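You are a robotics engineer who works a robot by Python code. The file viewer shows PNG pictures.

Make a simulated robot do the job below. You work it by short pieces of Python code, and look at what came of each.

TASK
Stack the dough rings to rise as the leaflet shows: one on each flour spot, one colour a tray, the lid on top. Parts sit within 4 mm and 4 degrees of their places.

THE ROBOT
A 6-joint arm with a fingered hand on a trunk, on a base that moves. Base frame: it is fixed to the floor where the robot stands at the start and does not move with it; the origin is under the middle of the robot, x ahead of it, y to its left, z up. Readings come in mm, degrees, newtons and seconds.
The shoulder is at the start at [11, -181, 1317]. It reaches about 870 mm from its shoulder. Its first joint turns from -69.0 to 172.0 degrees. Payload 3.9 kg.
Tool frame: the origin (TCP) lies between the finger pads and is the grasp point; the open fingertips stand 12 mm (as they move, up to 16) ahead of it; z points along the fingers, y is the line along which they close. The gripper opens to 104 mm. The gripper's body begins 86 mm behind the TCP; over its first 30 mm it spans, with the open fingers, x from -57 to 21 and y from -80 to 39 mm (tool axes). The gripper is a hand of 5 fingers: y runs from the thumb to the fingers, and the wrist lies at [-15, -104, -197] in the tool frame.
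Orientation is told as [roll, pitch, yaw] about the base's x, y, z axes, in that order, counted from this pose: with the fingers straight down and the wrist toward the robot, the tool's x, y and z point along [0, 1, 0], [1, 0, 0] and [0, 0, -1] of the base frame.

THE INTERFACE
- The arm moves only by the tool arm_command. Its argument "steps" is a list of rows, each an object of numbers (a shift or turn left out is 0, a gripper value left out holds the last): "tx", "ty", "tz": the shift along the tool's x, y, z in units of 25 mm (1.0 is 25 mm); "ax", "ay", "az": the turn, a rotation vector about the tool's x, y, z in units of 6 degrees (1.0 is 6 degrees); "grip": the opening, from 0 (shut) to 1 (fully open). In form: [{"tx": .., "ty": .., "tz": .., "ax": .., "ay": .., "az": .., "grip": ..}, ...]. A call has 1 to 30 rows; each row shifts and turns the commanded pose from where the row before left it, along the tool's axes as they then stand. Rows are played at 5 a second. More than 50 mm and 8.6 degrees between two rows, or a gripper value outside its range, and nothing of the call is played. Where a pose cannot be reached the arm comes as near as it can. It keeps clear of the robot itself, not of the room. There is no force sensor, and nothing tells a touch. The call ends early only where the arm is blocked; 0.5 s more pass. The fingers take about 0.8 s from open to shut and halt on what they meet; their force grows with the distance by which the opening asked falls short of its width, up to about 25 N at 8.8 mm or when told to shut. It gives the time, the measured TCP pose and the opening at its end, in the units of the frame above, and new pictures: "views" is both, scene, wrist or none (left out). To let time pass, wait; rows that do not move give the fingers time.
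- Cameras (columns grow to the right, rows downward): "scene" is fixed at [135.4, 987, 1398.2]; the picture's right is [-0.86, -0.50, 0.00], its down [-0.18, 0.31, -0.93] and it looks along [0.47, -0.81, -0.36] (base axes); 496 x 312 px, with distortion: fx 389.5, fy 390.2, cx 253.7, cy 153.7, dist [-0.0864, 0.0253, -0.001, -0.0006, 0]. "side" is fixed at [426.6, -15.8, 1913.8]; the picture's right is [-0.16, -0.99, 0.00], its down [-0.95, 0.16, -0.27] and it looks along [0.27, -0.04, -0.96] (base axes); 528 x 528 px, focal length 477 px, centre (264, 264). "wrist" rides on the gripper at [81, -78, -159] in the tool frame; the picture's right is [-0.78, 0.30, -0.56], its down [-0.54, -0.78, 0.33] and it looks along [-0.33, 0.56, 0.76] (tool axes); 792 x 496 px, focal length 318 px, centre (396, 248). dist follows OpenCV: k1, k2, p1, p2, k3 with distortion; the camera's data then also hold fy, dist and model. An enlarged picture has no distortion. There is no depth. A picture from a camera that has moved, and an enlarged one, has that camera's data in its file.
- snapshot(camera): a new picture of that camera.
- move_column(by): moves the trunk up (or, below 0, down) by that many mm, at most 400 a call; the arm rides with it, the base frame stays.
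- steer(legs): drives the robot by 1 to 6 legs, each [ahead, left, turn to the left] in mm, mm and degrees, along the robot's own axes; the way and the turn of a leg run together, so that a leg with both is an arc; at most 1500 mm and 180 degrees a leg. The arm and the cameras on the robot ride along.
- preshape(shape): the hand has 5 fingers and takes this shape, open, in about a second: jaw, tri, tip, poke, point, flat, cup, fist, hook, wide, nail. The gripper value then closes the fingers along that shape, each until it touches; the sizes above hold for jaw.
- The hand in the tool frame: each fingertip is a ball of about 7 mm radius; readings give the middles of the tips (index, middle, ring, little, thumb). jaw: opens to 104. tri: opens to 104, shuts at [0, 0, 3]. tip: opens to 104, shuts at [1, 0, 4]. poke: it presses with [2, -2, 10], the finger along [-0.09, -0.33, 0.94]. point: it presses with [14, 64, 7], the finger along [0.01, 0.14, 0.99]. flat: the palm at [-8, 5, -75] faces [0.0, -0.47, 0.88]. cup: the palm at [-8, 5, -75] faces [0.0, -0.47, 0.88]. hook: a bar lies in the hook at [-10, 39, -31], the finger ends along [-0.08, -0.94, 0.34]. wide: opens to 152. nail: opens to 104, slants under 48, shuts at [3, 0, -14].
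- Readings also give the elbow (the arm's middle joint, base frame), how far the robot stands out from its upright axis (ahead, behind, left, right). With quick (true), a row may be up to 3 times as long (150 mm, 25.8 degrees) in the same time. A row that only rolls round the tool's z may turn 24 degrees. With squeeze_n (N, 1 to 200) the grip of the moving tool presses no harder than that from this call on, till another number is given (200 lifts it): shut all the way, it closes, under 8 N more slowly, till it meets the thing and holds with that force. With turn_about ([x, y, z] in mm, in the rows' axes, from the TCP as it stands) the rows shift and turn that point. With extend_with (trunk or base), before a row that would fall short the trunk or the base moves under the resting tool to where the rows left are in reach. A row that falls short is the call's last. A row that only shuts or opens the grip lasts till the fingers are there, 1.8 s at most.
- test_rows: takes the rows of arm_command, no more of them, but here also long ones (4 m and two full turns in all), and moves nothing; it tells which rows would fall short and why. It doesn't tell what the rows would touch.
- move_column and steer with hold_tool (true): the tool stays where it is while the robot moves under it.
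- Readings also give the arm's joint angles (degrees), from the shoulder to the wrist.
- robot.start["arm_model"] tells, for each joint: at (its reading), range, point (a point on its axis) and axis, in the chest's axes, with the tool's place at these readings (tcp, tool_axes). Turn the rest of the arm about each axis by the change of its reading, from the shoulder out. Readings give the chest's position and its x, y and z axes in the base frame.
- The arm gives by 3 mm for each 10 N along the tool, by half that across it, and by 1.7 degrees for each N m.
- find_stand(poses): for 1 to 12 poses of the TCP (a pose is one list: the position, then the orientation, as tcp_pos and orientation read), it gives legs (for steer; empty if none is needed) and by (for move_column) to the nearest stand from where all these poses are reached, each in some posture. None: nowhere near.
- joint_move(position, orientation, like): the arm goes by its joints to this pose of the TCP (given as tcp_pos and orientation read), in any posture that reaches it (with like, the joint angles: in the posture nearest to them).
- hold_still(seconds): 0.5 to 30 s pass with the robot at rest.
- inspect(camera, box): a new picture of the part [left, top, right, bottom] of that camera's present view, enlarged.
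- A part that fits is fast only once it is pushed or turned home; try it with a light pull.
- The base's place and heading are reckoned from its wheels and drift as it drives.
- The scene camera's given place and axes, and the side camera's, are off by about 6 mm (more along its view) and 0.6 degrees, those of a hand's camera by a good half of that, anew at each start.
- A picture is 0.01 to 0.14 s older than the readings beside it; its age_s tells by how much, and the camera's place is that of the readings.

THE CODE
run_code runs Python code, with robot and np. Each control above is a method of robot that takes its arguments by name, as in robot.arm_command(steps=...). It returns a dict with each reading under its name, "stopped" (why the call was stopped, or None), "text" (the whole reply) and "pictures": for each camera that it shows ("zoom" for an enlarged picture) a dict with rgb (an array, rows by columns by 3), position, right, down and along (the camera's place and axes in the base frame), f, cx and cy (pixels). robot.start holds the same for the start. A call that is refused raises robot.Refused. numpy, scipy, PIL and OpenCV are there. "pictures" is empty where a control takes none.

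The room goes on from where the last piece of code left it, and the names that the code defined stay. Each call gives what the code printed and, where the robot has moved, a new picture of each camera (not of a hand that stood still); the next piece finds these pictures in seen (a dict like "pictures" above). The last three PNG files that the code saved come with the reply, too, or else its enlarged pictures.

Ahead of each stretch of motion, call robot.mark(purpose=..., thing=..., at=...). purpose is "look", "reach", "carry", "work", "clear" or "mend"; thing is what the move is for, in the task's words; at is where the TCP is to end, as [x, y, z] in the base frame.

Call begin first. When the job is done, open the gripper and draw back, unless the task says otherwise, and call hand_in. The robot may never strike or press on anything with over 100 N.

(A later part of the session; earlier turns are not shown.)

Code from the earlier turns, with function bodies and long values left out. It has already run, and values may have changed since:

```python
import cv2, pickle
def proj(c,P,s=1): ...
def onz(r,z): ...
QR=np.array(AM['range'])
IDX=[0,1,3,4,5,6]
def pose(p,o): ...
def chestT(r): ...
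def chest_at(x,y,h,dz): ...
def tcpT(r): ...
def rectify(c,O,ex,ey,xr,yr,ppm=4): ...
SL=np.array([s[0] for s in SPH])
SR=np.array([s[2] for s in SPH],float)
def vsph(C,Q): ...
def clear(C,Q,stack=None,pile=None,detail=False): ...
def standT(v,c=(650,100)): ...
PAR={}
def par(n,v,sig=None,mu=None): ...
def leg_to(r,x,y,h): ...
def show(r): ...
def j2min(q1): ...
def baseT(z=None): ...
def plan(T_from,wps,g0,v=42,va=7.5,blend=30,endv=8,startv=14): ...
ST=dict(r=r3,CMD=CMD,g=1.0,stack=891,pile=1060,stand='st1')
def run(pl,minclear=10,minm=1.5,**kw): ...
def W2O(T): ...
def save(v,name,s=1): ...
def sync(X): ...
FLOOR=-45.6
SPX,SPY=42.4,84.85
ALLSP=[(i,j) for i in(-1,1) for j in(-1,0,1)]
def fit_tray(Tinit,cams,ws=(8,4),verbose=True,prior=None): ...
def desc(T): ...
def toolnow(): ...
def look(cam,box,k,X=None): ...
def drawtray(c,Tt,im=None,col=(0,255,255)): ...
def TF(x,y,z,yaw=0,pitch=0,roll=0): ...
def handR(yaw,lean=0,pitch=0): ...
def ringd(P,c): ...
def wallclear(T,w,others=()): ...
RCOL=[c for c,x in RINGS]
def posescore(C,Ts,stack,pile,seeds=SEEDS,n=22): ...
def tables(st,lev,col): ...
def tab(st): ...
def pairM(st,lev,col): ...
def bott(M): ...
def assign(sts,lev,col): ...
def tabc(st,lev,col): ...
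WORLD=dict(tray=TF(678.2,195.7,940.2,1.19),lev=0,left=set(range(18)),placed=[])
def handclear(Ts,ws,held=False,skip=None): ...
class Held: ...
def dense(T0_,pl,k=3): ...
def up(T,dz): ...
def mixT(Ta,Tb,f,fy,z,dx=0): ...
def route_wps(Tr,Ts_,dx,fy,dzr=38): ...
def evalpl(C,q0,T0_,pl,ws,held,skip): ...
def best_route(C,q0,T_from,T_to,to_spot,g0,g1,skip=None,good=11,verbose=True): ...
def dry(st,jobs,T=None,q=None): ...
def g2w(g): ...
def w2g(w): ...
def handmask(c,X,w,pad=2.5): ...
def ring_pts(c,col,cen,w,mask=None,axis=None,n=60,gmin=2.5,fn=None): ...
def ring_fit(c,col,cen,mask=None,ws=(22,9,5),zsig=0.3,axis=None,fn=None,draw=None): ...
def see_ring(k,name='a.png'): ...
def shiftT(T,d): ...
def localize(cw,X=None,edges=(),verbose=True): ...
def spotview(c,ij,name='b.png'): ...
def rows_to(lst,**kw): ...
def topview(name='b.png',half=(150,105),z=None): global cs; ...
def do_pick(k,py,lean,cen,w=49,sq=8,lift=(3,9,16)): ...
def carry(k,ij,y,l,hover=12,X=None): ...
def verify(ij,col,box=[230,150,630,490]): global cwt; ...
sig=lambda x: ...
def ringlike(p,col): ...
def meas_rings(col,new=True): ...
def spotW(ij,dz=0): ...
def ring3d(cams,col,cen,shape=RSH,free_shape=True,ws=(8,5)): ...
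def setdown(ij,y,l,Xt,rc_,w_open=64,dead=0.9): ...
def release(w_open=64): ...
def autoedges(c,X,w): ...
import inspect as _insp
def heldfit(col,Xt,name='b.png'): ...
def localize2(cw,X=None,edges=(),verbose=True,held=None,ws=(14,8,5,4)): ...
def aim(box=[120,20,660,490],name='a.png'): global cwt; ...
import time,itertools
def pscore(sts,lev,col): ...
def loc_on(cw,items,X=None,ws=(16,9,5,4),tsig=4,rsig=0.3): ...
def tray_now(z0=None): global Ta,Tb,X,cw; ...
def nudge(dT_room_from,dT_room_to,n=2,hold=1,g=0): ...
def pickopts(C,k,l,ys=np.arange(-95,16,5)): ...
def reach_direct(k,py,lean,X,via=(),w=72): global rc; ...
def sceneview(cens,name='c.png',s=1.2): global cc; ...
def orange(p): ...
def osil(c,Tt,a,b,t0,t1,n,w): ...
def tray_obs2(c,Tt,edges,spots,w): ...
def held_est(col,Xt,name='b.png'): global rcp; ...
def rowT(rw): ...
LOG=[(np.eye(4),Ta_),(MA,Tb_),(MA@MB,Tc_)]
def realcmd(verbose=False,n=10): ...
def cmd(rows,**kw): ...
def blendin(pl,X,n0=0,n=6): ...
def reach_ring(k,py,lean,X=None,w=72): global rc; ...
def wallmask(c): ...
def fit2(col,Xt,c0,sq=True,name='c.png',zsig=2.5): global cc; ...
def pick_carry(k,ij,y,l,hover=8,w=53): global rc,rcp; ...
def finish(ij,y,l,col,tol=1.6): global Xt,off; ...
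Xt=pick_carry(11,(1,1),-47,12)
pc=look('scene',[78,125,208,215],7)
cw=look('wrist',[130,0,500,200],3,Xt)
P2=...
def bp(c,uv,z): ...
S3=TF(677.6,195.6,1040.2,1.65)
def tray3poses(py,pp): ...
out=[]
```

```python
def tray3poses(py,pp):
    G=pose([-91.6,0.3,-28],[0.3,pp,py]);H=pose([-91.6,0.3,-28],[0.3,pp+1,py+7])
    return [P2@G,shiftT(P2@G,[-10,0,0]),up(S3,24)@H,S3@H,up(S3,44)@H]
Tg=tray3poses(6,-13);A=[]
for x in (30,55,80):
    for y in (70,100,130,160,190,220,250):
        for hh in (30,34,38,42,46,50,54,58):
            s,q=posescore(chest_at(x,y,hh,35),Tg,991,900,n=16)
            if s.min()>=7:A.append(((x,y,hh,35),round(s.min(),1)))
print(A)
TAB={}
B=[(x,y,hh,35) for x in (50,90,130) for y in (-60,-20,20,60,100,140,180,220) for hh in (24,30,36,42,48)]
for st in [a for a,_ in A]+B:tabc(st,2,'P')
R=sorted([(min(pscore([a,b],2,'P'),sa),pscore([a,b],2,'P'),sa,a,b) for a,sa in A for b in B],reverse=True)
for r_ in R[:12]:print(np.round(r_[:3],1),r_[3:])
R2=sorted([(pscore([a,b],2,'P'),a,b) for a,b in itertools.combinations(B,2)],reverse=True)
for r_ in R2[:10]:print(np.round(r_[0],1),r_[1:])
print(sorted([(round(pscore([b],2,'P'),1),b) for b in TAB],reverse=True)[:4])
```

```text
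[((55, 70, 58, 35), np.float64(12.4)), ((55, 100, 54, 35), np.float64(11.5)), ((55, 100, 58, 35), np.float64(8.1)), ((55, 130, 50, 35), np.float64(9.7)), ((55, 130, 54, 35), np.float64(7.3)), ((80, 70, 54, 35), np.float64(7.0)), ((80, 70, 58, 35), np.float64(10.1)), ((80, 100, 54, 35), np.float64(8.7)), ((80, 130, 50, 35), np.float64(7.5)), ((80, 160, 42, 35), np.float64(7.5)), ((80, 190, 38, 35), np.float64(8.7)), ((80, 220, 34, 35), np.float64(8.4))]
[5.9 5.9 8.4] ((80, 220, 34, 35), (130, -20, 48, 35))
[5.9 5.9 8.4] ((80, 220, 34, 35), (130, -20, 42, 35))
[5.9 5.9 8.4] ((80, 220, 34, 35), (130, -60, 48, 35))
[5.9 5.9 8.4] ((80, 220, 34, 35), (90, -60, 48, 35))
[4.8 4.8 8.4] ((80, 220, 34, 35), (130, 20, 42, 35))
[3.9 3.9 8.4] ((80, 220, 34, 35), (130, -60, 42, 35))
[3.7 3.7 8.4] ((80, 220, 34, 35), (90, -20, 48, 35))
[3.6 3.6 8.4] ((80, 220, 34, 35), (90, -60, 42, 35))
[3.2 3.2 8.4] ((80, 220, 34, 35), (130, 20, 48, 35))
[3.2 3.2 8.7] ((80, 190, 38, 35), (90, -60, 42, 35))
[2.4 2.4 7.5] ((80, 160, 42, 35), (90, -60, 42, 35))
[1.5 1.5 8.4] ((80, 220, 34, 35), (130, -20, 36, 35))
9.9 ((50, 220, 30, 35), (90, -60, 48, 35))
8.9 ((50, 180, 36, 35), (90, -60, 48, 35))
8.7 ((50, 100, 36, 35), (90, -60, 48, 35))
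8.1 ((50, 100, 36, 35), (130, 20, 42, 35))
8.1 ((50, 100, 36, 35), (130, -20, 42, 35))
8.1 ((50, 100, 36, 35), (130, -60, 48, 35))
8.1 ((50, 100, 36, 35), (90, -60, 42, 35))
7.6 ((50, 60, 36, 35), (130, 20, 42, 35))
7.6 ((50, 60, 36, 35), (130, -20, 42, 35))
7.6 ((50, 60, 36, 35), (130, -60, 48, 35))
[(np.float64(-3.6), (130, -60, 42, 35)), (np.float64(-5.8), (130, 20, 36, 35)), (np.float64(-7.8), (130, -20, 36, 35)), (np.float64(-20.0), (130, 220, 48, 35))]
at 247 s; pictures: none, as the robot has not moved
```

```python
L0=TF(1001.6,190,881,3.25);L1=TF(677.8,195.7,1045,1.7)
def lidposes(pp,py=0,dx=0):
    G=pose([dx,0,11],[0,pp,py]);return [L0@G,up(L0,60)@G,TF(930,192,1075,2.5)@G,up(L1,25)@G,L1@G,up(L1,50)@G]
for pp in (0,10,20):
    Tg=lidposes(pp);out=[]
    for x in (50,90,130,170,210):
        for y in (-60,0,60,120,180,240):
            for hh in (26,34,42,50,58,66):
                s,q=posescore(chest_at(x,y,hh,35),Tg,1041,880,n=16);out.append((round(s.min(),1),pp,(x,y,hh,35),s.round().astype(int).tolist()))
    for o in sorted(out,reverse=True)[:7]:print(o)
print([k for k in range(18) if RCOL[k]=='P'],ALLSP)
for st in [(80,220,34,35),(50,220,30,35),(50,180,36,35),(50,100,36,35),(90,-60,48,35),(130,20,42,35),(130,-20,42,35)]:print(st,TAB[st][0][2].round());print(pairM(st,2,'P').round())
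```

```text
(np.float64(-20.0), 0, (210, 240, 66, 35), [12, -20, -20, -20, -20, -20])
(np.float64(-20.0), 0, (210, 240, 58, 35), [4, 26, -20, -20, -20, -20])
(np.float64(-20.0), 0, (210, 180, 66, 35), [8, 14, -20, -20, -20, -20])
(np.float64(-20.0), 0, (210, 180, 58, 35), [0, 15, -20, -20, -20, -20])
(np.float64(-20.0), 0, (210, 120, 66, 35), [2, 31, -20, -20, -20, -20])
(np.float64(-20.0), 0, (210, -60, 26, 35), [-20, -20, -20, -20, -20, -20])
(np.float64(-20.0), 0, (170, 240, 66, 35), [11, 12, -20, -20, -20, -20])
(np.float64(-20.0), 10, (210, 240, 66, 35), [19, -20, -20, -20, -20, -20])
(np.float64(-20.0), 10, (210, 240, 58, 35), [19, 24, -20, -20, -20, -20])
(np.float64(-20.0), 10, (210, 180, 66, 35), [23, 18, -20, -20, -20, -20])
(np.float64(-20.0), 10, (210, 180, 58, 35), [17, 24, -20, -20, -20, -20])
(np.float64(-20.0), 10, (210, 120, 66, 35), [18, 25, -20, -20, -20, -20])
(np.float64(-20.0), 10, (210, 0, 26, 35), [-20, -20, -20, -20, -20, -20])
(np.float64(-20.0), 10, (210, -60, 34, 35), [-20, -20, -20, -20, -20, -20])
(np.float64(-20.0), 20, (210, 240, 66, 35), [7, 11, -20, -20, -20, -20])
(np.float64(-20.0), 20, (210, 240, 58, 35), [-20, 13, -20, -20, -20, -20])
(np.float64(-20.0), 20, (210, 180, 66, 35), [3, 14, -20, -20, -20, -20])
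(np.float64(-20.0), 20, (210, 120, 66, 35), [-20, 12, -20, -20, -20, -20])
(np.float64(-20.0), 20, (210, 60, 26, 35), [-20, -20, -20, -20, -20, -20])
(np.float64(-20.0), 20, (210, 0, 34, 35), [-20, -20, -20, -20, -20, -20])
(np.float64(-20.0), 20, (210, 0, 26, 35), [-20, -20, -20, -20, -20, -20])
[1, 4, 5, 6, 15, 16] [(-1, -1), (-1, 0), (-1, 1), (1, -1), (1, 0), (1, 1)]
(80, 220, 34, 35) [-20. -20.   2.  20.   0.  21.  24.   6.  10.]
[[-20.  17.  21.  23.   6.  10.]
 [-20. -20. -20. -20. -20. -20.]
 [-20. -20. -20. -20. -20. -20.]
 [-20.  17.  21.   0.   6.  10.]
 [-20. -20. -20.  12. -20. -20.]
 [-20.   6.   0. -20.   6. -20.]]
(50, 220, 30, 35) [21.  4.  8. 22.  1. 20. 35. 13. 10.]
[[-20. -20. -20. -20. -20. -20.]
 [-20. -20. -20. -20. -20. -20.]
 [-20. -20. -20. -20. -20. -20.]
 [ 21.  22.  20.   0.  13.  10.]
 [ 20.  20.  11.  22.  13.  10.]
 [ 13.  13.  15.  14.  13.  10.]]
(50, 180, 36, 35) [ 4.  0.  4. 24.  4. 21. 36. 10. 13.]
[[  0.  -7.  13.  12.  -7.  13.]
 [-20. -20. -20. -20. -20. -20.]
 [-20. -20. -20. -20. -20. -20.]
 [  4.  24.  21.   0.  10.  13.]
 [  0.  -3.  -3.  17.  -3. -20.]
 [  4.   9.   4.  12.   9. -20.]]
(50, 100, 36, 35) [25.  3.  4. 18.  0. 14. 30. 14.  9.]
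[[ 21.  18.  14.  28.  14.   9.]
 [-20. -20. -20. -20. -20. -20.]
 [-20. -20. -20. -20. -20. -20.]
 [ 25.  18.  14.   0.  14.   9.]
 [ 13.  13.   0.  19.  13. -20.]
 [  8.   8.   0.  18.   8. -20.]]
(90, -60, 48, 35) [ 16. -20.   4.  10.   3.   9.  23.  12.  -5.]
[[ 16.  10.   9.  23.  12.  -5.]
 [ 16.  10.   9.  21.  12.  -5.]
 [  9.   9.   9.  13.   9.  -5.]
 [ 16.  10.   9.   0.  12.  -5.]
 [-20. -20. -20.   5. -20. -20.]
 [-20. -20. -20. -20. -20. -20.]]
(130, 20, 42, 35) [ 13. -20.  -7.   3. -20.   1.  20.   5.   1.]
[[ 13.   3.   1.  20.   5.   1.]
 [ 13.   3.   1.  20.   5.   1.]
 [  5.   3.   1.  11.   5.   1.]
 [ 13.   3.   1.   0.   5.   1.]
 [-20. -20. -20. -20. -20. -20.]
 [-20. -20. -20. -20. -20. -20.]]
(130, -20, 42, 35) [  9. -20.  -7.  -1. -20.  -2.  15.   6.   1.]
[[  9.  -1.  -2.  15.   6.   1.]
 [  9.  -1.  -2.  15.   6.   1.]
 [  9.  -1.  -2.  15.   6.   1.]
 [  9.  -1.  -2.   0.   6.   1.]
 [-20. -20. -20.   4. -20. -20.]
 [-20. -20. -20. -20. -20. -20.]]
at 247 s; pictures: none, as the robot has not moved
```

```python
grid_=[(x,y,hh,35) for x in (50,90,130,170,210) for y in (-60,0,60,120,180,240) for hh in (26,34,42,50,58,66,74,82)]
PP=(0,5,10,15)
Tg=[T for pp in PP for T in (lambda G:[L0@G,up(L0,40)@G,up(L1,22)@G,L1@G])(pose([0,0,11],[0,pp,0]))]
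LS={st:posescore(chest_at(*st),Tg,1041,880,n=18)[0].reshape(4,4) for st in grid_}
for i,pp in enumerate(PP):
    print('pitch',pp)
    print(' both',[(st[:3],LS[st][i].round().astype(int).tolist()) for st in sorted(LS,key=lambda s:-LS[s][i].min())[:4]])
    print(' pick',[(st[:3],int(LS[st][i,:2].min())) for st in sorted(LS,key=lambda s:-LS[s][i,:2].min())[:10]])
    print(' seat',[(st[:3],int(LS[st][i,2:].min())) for st in sorted(LS,key=lambda s:-LS[s][i,2:].min())[:10]])
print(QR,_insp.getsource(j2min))
```

```text
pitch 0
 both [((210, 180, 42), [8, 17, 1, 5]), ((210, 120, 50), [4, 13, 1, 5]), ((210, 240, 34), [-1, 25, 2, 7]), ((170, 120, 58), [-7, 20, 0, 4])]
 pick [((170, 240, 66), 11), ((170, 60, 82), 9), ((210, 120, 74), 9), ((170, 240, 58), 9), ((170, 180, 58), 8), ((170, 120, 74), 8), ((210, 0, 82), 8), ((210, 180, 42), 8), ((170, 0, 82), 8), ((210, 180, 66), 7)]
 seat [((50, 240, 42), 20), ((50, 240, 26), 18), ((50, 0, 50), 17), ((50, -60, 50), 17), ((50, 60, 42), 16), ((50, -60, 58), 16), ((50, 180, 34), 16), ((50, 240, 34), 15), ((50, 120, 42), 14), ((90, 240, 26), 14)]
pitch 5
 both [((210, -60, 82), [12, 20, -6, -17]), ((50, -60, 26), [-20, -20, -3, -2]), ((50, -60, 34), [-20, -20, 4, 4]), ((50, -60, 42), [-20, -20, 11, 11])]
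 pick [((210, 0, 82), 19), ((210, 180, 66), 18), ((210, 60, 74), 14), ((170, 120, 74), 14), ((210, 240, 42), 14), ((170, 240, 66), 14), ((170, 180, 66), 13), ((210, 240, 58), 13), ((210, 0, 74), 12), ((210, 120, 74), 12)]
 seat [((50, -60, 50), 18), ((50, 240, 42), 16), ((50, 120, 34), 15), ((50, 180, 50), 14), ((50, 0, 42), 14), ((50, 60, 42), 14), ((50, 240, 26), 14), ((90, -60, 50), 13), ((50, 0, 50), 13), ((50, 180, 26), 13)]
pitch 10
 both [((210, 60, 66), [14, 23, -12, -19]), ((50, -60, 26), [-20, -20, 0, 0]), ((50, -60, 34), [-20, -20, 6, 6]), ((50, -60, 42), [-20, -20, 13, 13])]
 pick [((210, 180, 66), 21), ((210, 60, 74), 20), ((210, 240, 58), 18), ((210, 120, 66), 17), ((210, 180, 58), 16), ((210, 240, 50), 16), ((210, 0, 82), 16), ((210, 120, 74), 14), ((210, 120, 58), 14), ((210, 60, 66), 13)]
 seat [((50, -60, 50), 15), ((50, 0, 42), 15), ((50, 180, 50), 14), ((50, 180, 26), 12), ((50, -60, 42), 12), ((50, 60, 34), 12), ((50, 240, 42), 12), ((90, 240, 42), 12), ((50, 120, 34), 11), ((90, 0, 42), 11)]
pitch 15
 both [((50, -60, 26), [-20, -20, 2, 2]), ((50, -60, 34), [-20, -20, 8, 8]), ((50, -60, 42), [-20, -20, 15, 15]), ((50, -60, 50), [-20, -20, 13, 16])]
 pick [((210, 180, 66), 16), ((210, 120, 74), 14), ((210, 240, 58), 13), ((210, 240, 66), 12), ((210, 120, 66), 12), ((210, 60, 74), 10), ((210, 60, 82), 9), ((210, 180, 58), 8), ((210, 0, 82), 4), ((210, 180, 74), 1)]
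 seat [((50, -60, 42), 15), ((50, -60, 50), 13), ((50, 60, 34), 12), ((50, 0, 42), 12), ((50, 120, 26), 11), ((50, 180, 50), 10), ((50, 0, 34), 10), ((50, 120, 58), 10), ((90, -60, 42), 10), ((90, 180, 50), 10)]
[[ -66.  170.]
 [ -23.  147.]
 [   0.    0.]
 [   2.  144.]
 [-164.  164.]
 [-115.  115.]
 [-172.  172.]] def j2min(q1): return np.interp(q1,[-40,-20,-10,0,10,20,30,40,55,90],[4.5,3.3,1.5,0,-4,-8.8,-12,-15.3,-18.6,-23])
at 247 s; pictures: none, as the robot has not moved
```

```python
Tg=tray3poses(6,-13);M=pose([805,190,1050],[0,-12,0])
for st in [(55,70,58,35),(50,55,58,35),(50,55,60,35),(55,55,62,35),(60,65,60,35),(62,75,57,35),(65,60,60,35)]:
    s,q=posescore(chest_at(*st),Tg,991,900);print(st,s.round(),clear(chest_at(*st),q[:1],991,900,True),q[0][IDX].round(),q[3][IDX].round(),[posescore(chest_at(*(np.array([50,53,41.5,35])*(1-f)+np.array(st)*f)),[M],991,960)[0].round()[0] for f in (0,.5,1)])
```

```text
(55, 70, 58, 35) [12. 13. 15. 18. 13.] [(19, 'stack', 4)] [ 44.  31.  25. -16. -34.  52.] [ -8.  22. 126. -15. -85.  51.] [np.float64(25.0), np.float64(35.0), np.float64(37.0)]
(50, 55, 58, 35) [-20.  12.  18.  19.  16.] [(18, 'stack', 4)] [ 53.  30.  10. -23. -27.  55.] [ -5.  19. 124. -17. -84.  48.] [np.float64(25.0), np.float64(34.0), np.float64(38.0)]
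(50, 55, 60, 35) [ 3. 12. 16. 19. 14.] [(18, 'stack', 4)] [ 49.  32.  16. -19. -30.  55.] [ -8.  24. 125. -15. -85.  53.] [np.float64(25.0), np.float64(36.0), np.float64(37.0)]
(55, 55, 62, 35) [12. 12. 14. 17. 12.] [(18, 'stack', 4)] [ 39.  35.  30. -12. -37.  54.] [-11.  28. 127. -14. -86.  58.] [np.float64(25.0), np.float64(36.0), np.float64(36.0)]
(60, 65, 60, 35) [13. 12. 14. 17. 11.] [(19, 'stack', 4)] [ 39.  33.  33. -12. -38.  52.] [-11.  24. 127. -15. -86.  54.] [np.float64(25.0), np.float64(36.0), np.float64(36.0)]
(62, 75, 57, 35) [13. 13. 14. 17. 12.] [(20, 'stack', 4)] [ 41.  31.  31. -14. -37.  51.] [ -8.  20. 127. -17. -84.  48.] [np.float64(25.0), np.float64(34.0), np.float64(36.0)]
(65, 60, 60, 35) [12. 12. 14. 17. 12.] [(19, 'stack', 4)] [ 37.  33.  35. -12. -39.  53.] [ -9.  22. 127. -17. -86.  52.] [np.float64(25.0), np.float64(35.0), np.float64(35.0)]
at 247 s; pictures: none, as the robot has not moved
```

```python
STT=(62,72,57,35);Tgr=Tg[0]
robot.mark(purpose='reach',thing='third tray',at=[float(a) for a in Tgr[:3,3]])
pl=plan(Xt,[(up(Xt,62),w2g(65),26),(M,0.9)],ST['g'],blend=22)
print(handclear([p[0] for p in pl],[g2w(p[1]) for p in pl]).round())
run(blendin(pl,Xt,2))
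WORLD['placed']=list(ALLSP)
r=robot.preshape(shape='jaw');ST.update(r=r,g=1.0)
r0=r;r=robot.steer(legs=[leg_to(r0,*STT[:3])],hold_tool=True);show(r)
ST['r']=r;ST['CMD']=tcpT(r);LOG[:]=[(np.eye(4),tcpT(r))];par('st7',PAR['st6'].copy(),[4,4,.5]);ST['stand']='st7'
cw=look('wrist',[0,80,500,496],3)
Xt,c=loc_on(cw,[(P2,[('topB',.55,.92),'topL','vFL'],[(1,1),(1,0),(-1,1)]),(WORLD['tray'],[('topB',.35,.92),('topL',.08,.4)],[])])
save(drawtray(c,WORLD['tray'],drawtray(c,P2)),'a.png',0.8);meas_rings('G')
```

```text
[ 6. 10. 24. 27. 34. 46. 50. 46. 43. 42. 42.]
rows 11 ikerr 0.0 margin 12.0 sig 55.0 clear (35, 'stack', 6) dq 9.0 qend [ 43.   9.  64. -22. -67.  39.]
None t 249.8 tcp [803.0, 191.8, 1049.6] [-0.1, -11.9, 0.4] w 96.1 q [42.7, 8.7, 0.0, 64.7, -22.9, -68.1, 38.3] base [49.7, 54.7, 41.5] chest [31.2, 30.5, 1351.8]
cmd-meas [ 1.2 -0.1  0.4] [-0.1, 0.06, 0.2]
None t 253.3 tcp [803.1, 193.5, 1050.3] [0.0, -11.8, 0.5] w 101.9 q [20.9, 34.8, 0.0, 88.5, -4.9, -79.8, 52.2] base [61.4, 67.7, 57.5] chest [50.8, 43.4, 1350.8]
   [('topB', 9, -0.2, 0.2), ('topL', 9, 0.1, 0.1), ('vFL', 10, -0.5, 0.5), ((1, 1), 24, -0.0, 0.3), ((1, 0), 23, 0.1, 0.2), ((-1, 1), 16, 0.0, 0.5)]
   [('topB', 8, -0.2, 0.3), ('topL', 6, 0.1, 0.1)]
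true-read [-0.   1.  -0.6] [-0.11, -0.07, 0.15] sd [0.34, 0.12, 0.82, 0.12, 0.12, 0.06]
(-1, -1) off x 0.6 y -0.1  |0.6|  (to base 1.2)  size 56.1 x 57.2
(-1, 0) off x 0.0 y 0.0  |0.0|  (to base 1.3)  size 38.0 x 38.0
(-1, 1) off x -4.6 y 3.6  |5.8|  (to base 6.2)  size 46.4 x 48.2
(1, -1) off x 0.7 y 0.4  |0.8|  (to base 1.1)  size 56.5 x 59.0
(1, 0) off x -3.3 y -5.4  |6.3|  (to base 7.8)  size 48.9 x 56.0
(1, 1) off x 0.0 y 0.0  |0.0|  (to base 1.2)  size 38.0 x 38.0
at 253 s; pictures: scene, wrist, side, a.png, b.png
```

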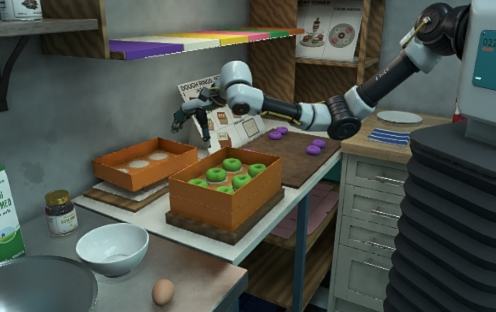

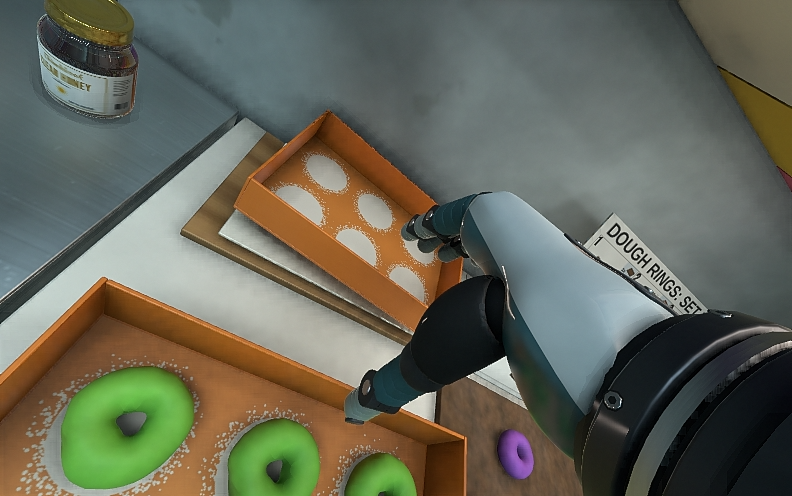

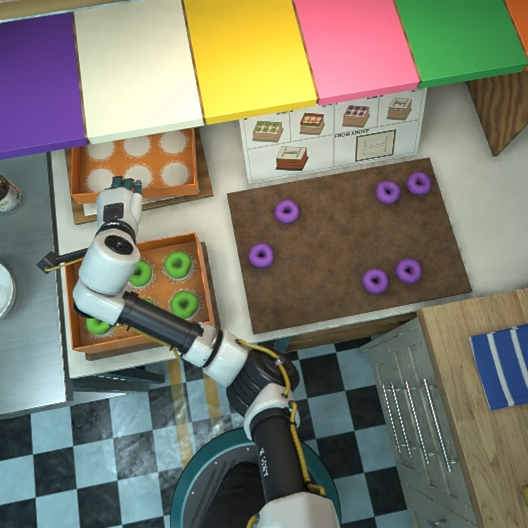

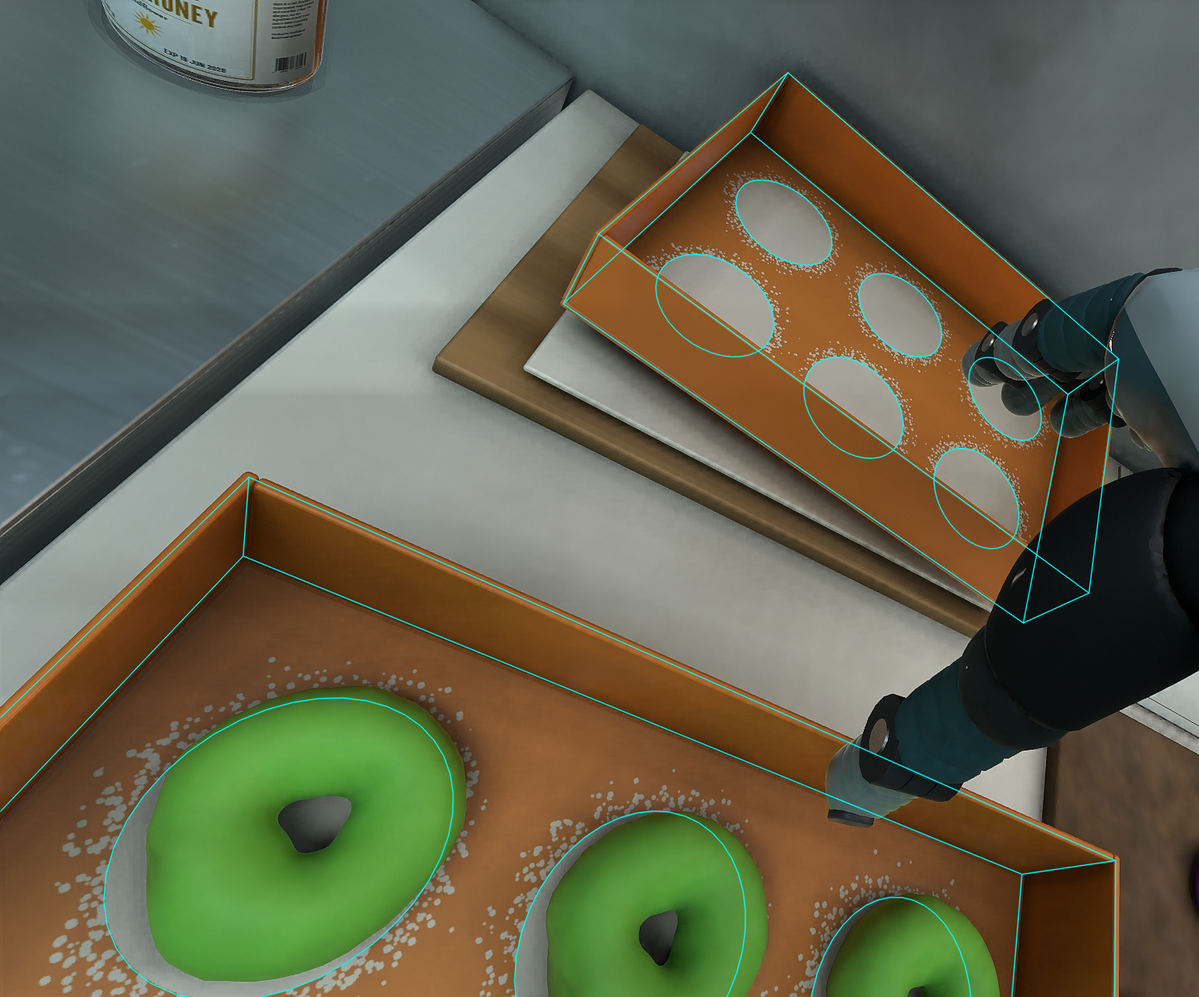

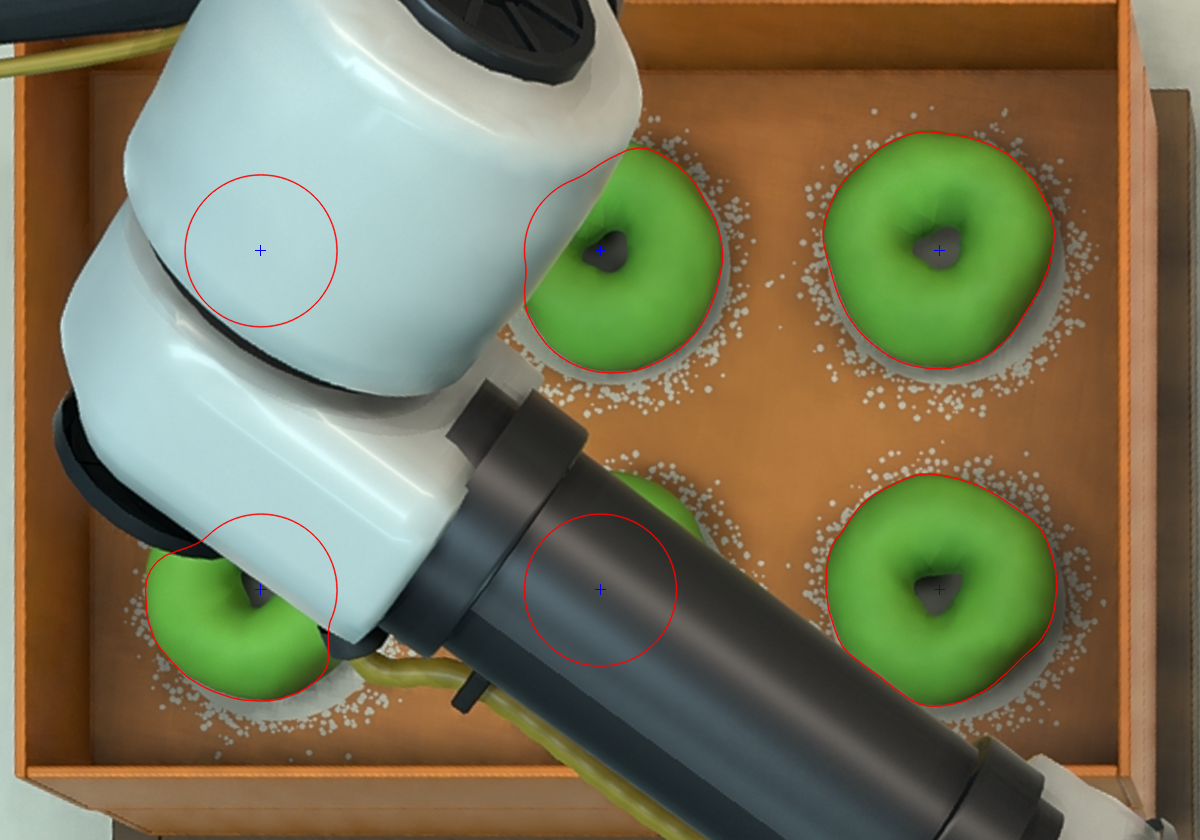

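```python
cz=look('wrist',[20,330,440,496],3,Xt);T=WORLD['tray']
im=rectify(cz,(T@[SPX,SPY/2,FLOOR+12.7,1])[:3],-T[:3,1],-T[:3,0],(-90,90),(-45,45),6).copy()
for j in (1,0):
    u=(90+SPY/2-SPY*j)*6;v=45*6;cv2.circle(im,(int(u*16),int(v*16)),int(28.4*6*16),(0,0,255),1,cv2.LINE_AA,4);cv2.drawMarker(im,(int(u),int(v)),(0,0,255),0,14)
save(im,'a.png');print(cz['position'])
im=cz['rgb'].copy()
for ij in [(1,1),(1,0)]:
    cen,n,e=ring_fit(cz,'G',spotW(ij,-0.6),None,ws=(22,12,6),draw=im,zsig=0.05);L=(np.linalg.inv(T)@np.r_[cen,1])[:2]-[SPX*ij[0],SPY*ij[1]];Lb=(np.linalg.inv(baseT())@np.r_[cen,1])[:2]-[SPX*ij[0],SPY*ij[1]];print(ij,L,Lb,cen[2]-spotW(ij)[2],n,e)
save(im,'b.png')
```

```text
[ 688.6  277.3 1192.9]
(1, 1) [ 1.6 -0.8] [ 0.8 -1.7] -0.6016195438547811 46 0.32668750246299905
(1, 0) [-0.  -0.4] [-1.2 -1.3] -0.596601727874031 32 0.22821270169019775
at 253 s; pictures: a.png, b.png
```

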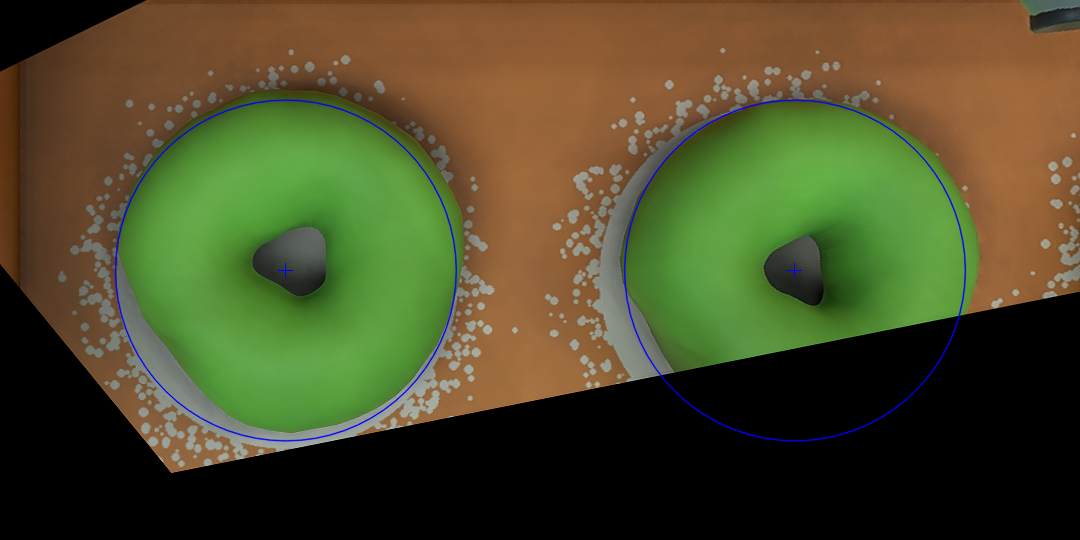

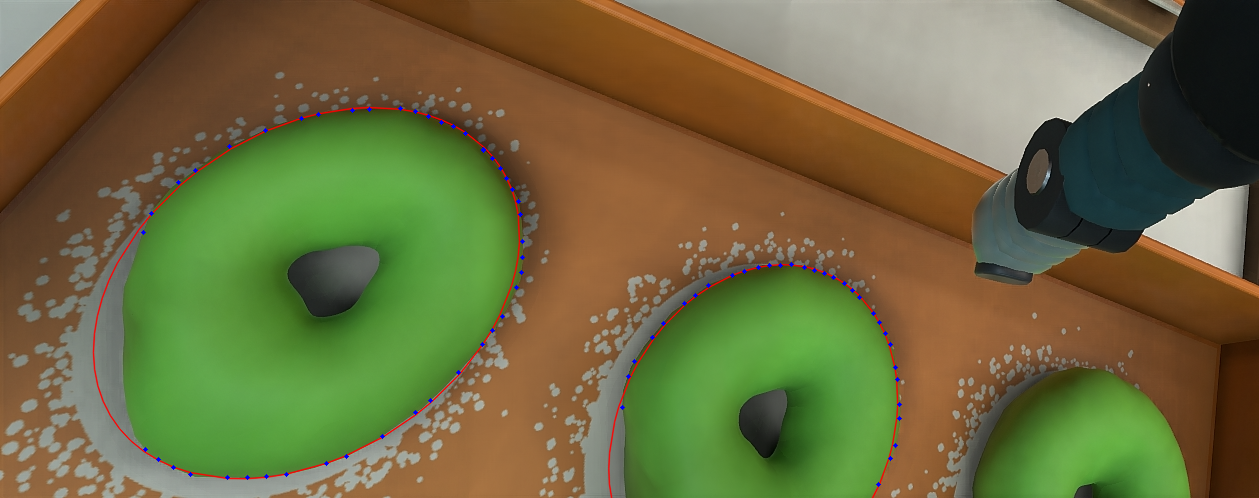

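```python
PAR['st7'][:2]+=[0,0.8]
X=toolnow();pl=plan(X,[(shiftT(Tgr,[-8,0,60]),0.45),(up(Tgr,16),0.32,20)],ST['g'],blend=24)
ST['pile']=900
run(blendin(pl,X,0,3))
cw=look('wrist',[60,20,620,440],3)
X=toolnow();Xt,c=loc_on(cw,[(P2,[('topB',.3,.92),'topL','vFL'],[(1,1),(1,0),(-1,1)])])
save(drawtray(c,P2),'a.png',0.6);print((np.linalg.inv(P2)@Xt)[:3,3],(Xt[:3,3]-Tgr[:3,3]))
cc=look('scene',[140,95,320,205],5);save(cc['rgb'],'b.png',1.4)
```

```text
rows 7 ikerr 0.0 margin 34.0 sig 50.0 clear (37, 'stack', 4) dq 12.0 qend [ 40.  31.  36. -12. -41.  49.]
None t 255.8 tcp [904.8, 188.7, 946.5] [0.3, -13.1, 1.8] w 34.5 q [37.9, 31.0, 0.0, 40.0, -12.0, -43.3, 49.8] base [61.4, 67.6, 57.4] chest [51.1, 43.8, 1350.8]
cmd-meas [ 3.2 -0.8 -0.4] [0.04, -0.08, -0.15]
   [('topB', 8, 0.1, 0.1), ('topL', 10, 0.0, 0.1), ('vFL', 9, -0.1, 0.1), ((1, 1), 25, 0.1, 0.5), ((1, 0), 18, 0.2, 0.3), ((-1, 1), 11, 0.1, 0.4)]
true-read [ 1.7 -0.4 -0.2] [-0.05, 0.08, 0.19] sd [0.19, 0.22, 0.4, 0.1, 0.11, 0.07]
[-93.1   0.6 -11.7] [-1.5  0.4 16.3]
at 256 s; pictures: scene, wrist, side, a.png, b.png
```

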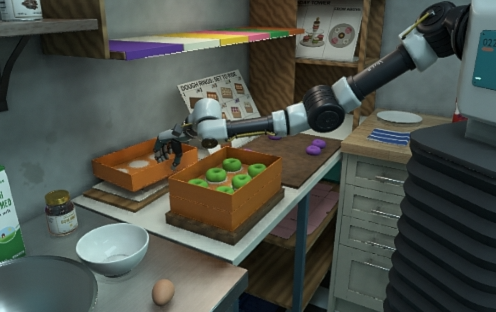

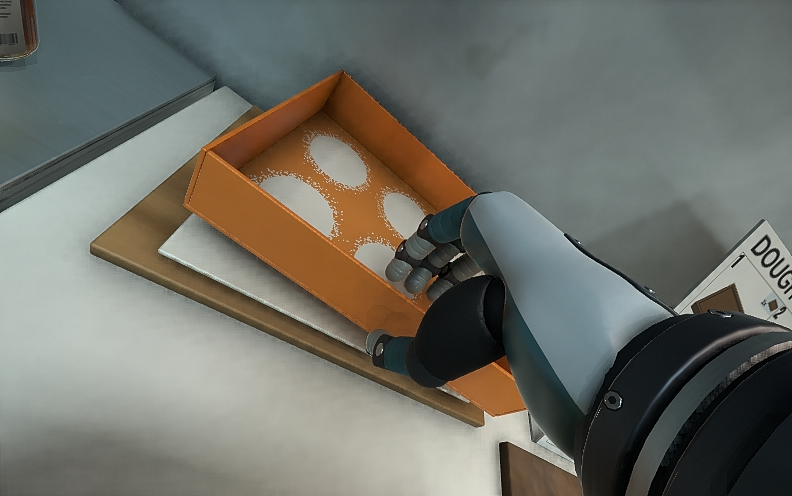

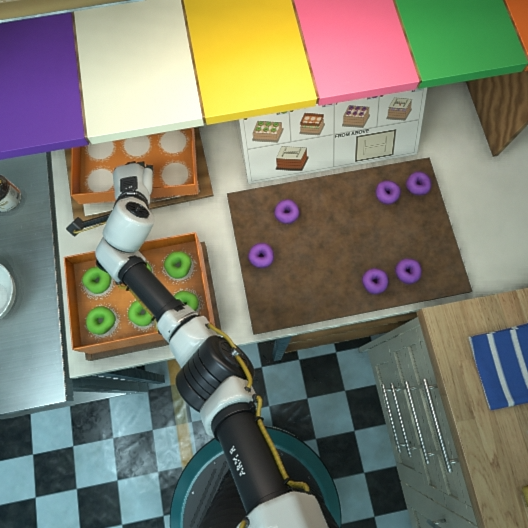

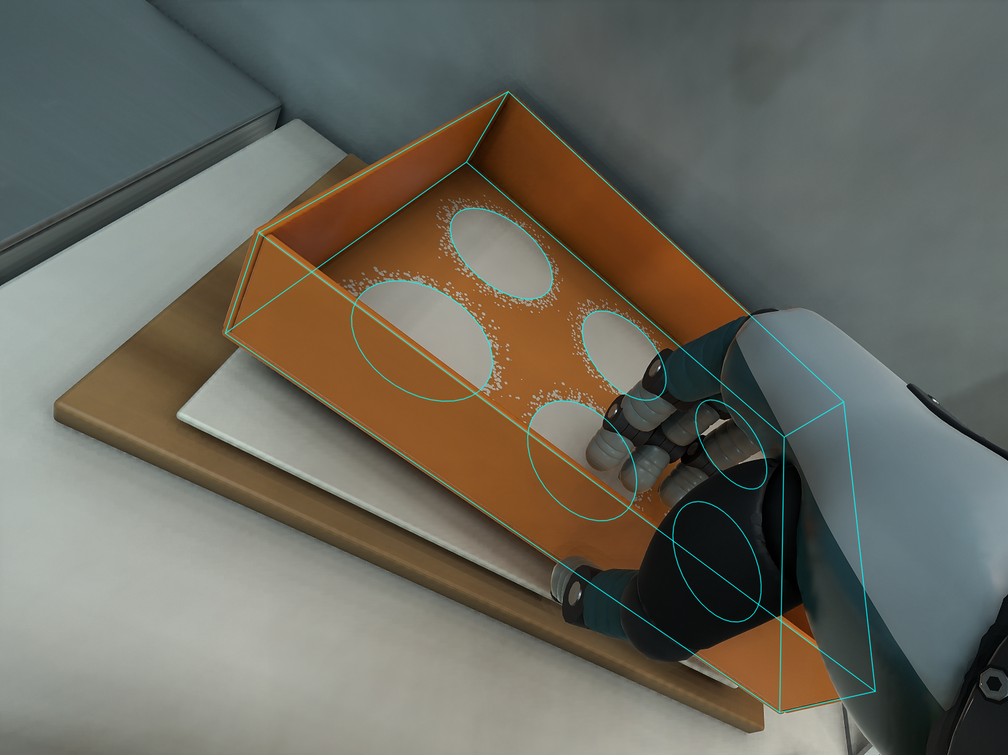

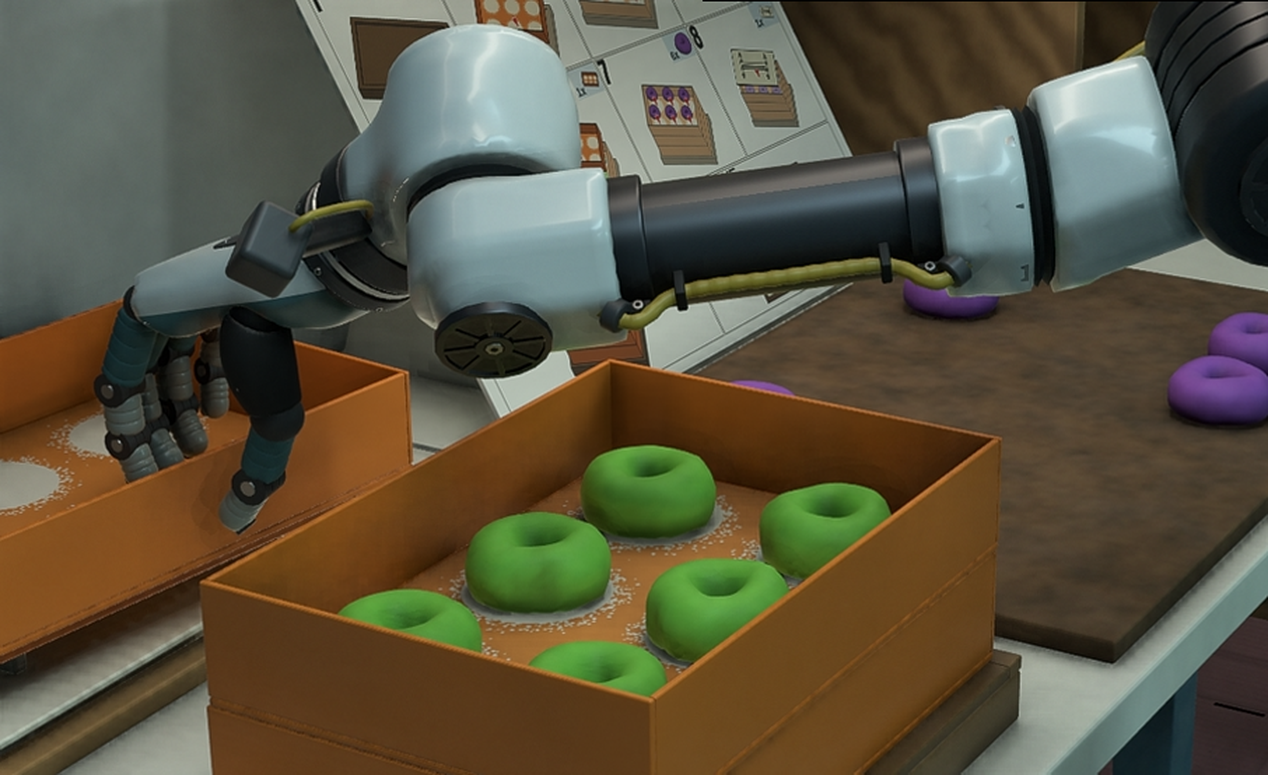

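```python
def drawsph(c,im=None):
    im=c['rgb'].copy() if im is None else im
    P=vsph(standT(PAR[ST['stand']])@chestT(ST['r']),np.array([ST['r']['joint angles']]))[0];uv=proj(c,P);d=(P-c['position'])@c['along']
    for p,r_,dd,l in zip(uv,SR,d,SL):
        if l>=4:cv2.circle(im,(int(p[0]),int(p[1])),int(r_*c['f']/dd),[(255,0,0),(0,255,0),(0,255,255)][l-4],1,cv2.LINE_AA)
    return im,P
im,P=drawsph(cc);save(im,'b.png',1.4);print(np.c_[P,SR,SL][16:].round().astype(int))
```

```text
[[ 556   96 1107   38    4]
 [ 586  116 1102   38    4]
 [ 617  136 1098   38    4]
 [ 647  156 1093   38    4]
 [ 677  176 1089   38    4]
 [ 677  176 1089   42    4]
 [ 727  208 1081   42    4]
 [ 719  218 1072   42    4]
 [ 732  202 1087   42    4]
 [ 750  179 1109   45    5]
 [ 762  164 1122   45    5]
 [ 758  169 1117   45    5]
 [ 800  171 1082   45    5]
 [ 800  171 1082   42    6]
 [ 816  171 1069   42    6]
 [ 789  266 1089   22    6]
 [ 791  205 1089   22    6]
 [ 829  172 1055   34    6]
 [ 894  173 1037   34    6]]
at 256 s; pictures: b.png
```

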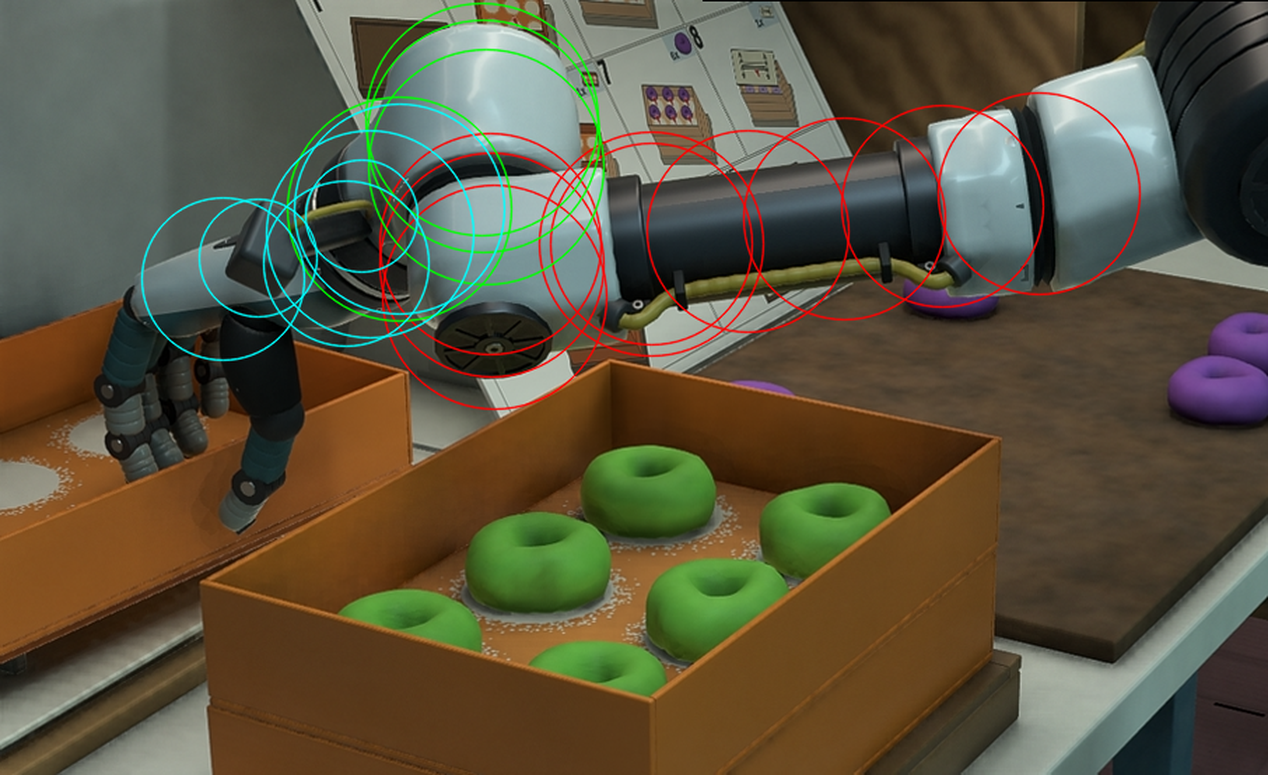

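```python
sync(Xt);Tg0=shiftT(Tgr,[-1,0,0])
robot.mark(purpose='carry',thing='third tray onto the second',at=[586.,196.,1012.])
pl=[(up(Tg0,7),0.3),(Tg0,0.24),(Tg0,0.12),(shiftT(Tg0,[-4,0,0]),0),(shiftT(Tg0,[-9,0,0]),0),(shiftT(Tg0,[-11,0,0]),0),(shiftT(Tg0,[-11,0,0]),0),(shiftT(Tg0,[-11,0,0]),0),
    (shiftT(Tg0,[-11,0,5]),0),(shiftT(Tg0,[-12,0,14]),0),(shiftT(Tg0,[-13,0,24]),0),(shiftT(Tg0,[-13,0,28]),0)]
run([(W2O(T),g) for T,g in pl],squeeze_n=200);print(ST['r']['fingertips'])
cw=look('wrist',[60,20,620,440],3);X=toolnow();INH=np.linalg.inv(pose([-91.6,0.3,-28],[0,-12,13]))
Ta=fit_tray(X@INH,[(cw,[('topB',.3,.92),'topL','vFL'],[(1,1),(1,0),(-1,1)])],ws=(30,16,8,4));print(desc(Ta));save(drawtray(cw,Ta),'a.png',0.6)
print(desc(np.linalg.inv(pose([0,0,0],[0,0,0]))@np.linalg.inv(Ta)@X))
pc=look('scene',[78,112,208,215],6);save(drawtray(pc,Ta),'b.png',1.2)
```

```text
rows 12 ikerr 0.0 margin 30.0 sig 42.0 clear (20, 'stack', 4) dq 6.0 qend [ 34.  32.  48. -10. -48.  49.]
None t 259.4 tcp [894.0, 187.1, 958.3] [0.3, -12.8, 1.7] w 6.4 q [33.8, 31.7, 0.0, 48.9, -9.7, -48.9, 49.6] base [61.4, 67.6, 57.4] chest [51.8, 41.1, 1352.3]
cmd-meas [ 0.   0.8 -0.2] [-0.26, -0.06, -0.25]
[[3.6, 10.3, 3.6], [-11.0, 8.8, 1.7], [-28.1, 6.4, -0.6], [-43.0, 7.9, -13.4], [0.9, -2.2, -1.2]]
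   wrist [('vFL', 10, 0.0, 0.0)]
   sd [91.59, 57.05, 100.0, 43.92, 89.84, 91.42]
([985.1, 163.7, 987.3], [2.39, 0.2, -9.78])
([5.2, -92.7, 29.6], [-12.53, -2.09, -11.36])
at 259 s; pictures: scene, wrist, side, a.png, b.png
```

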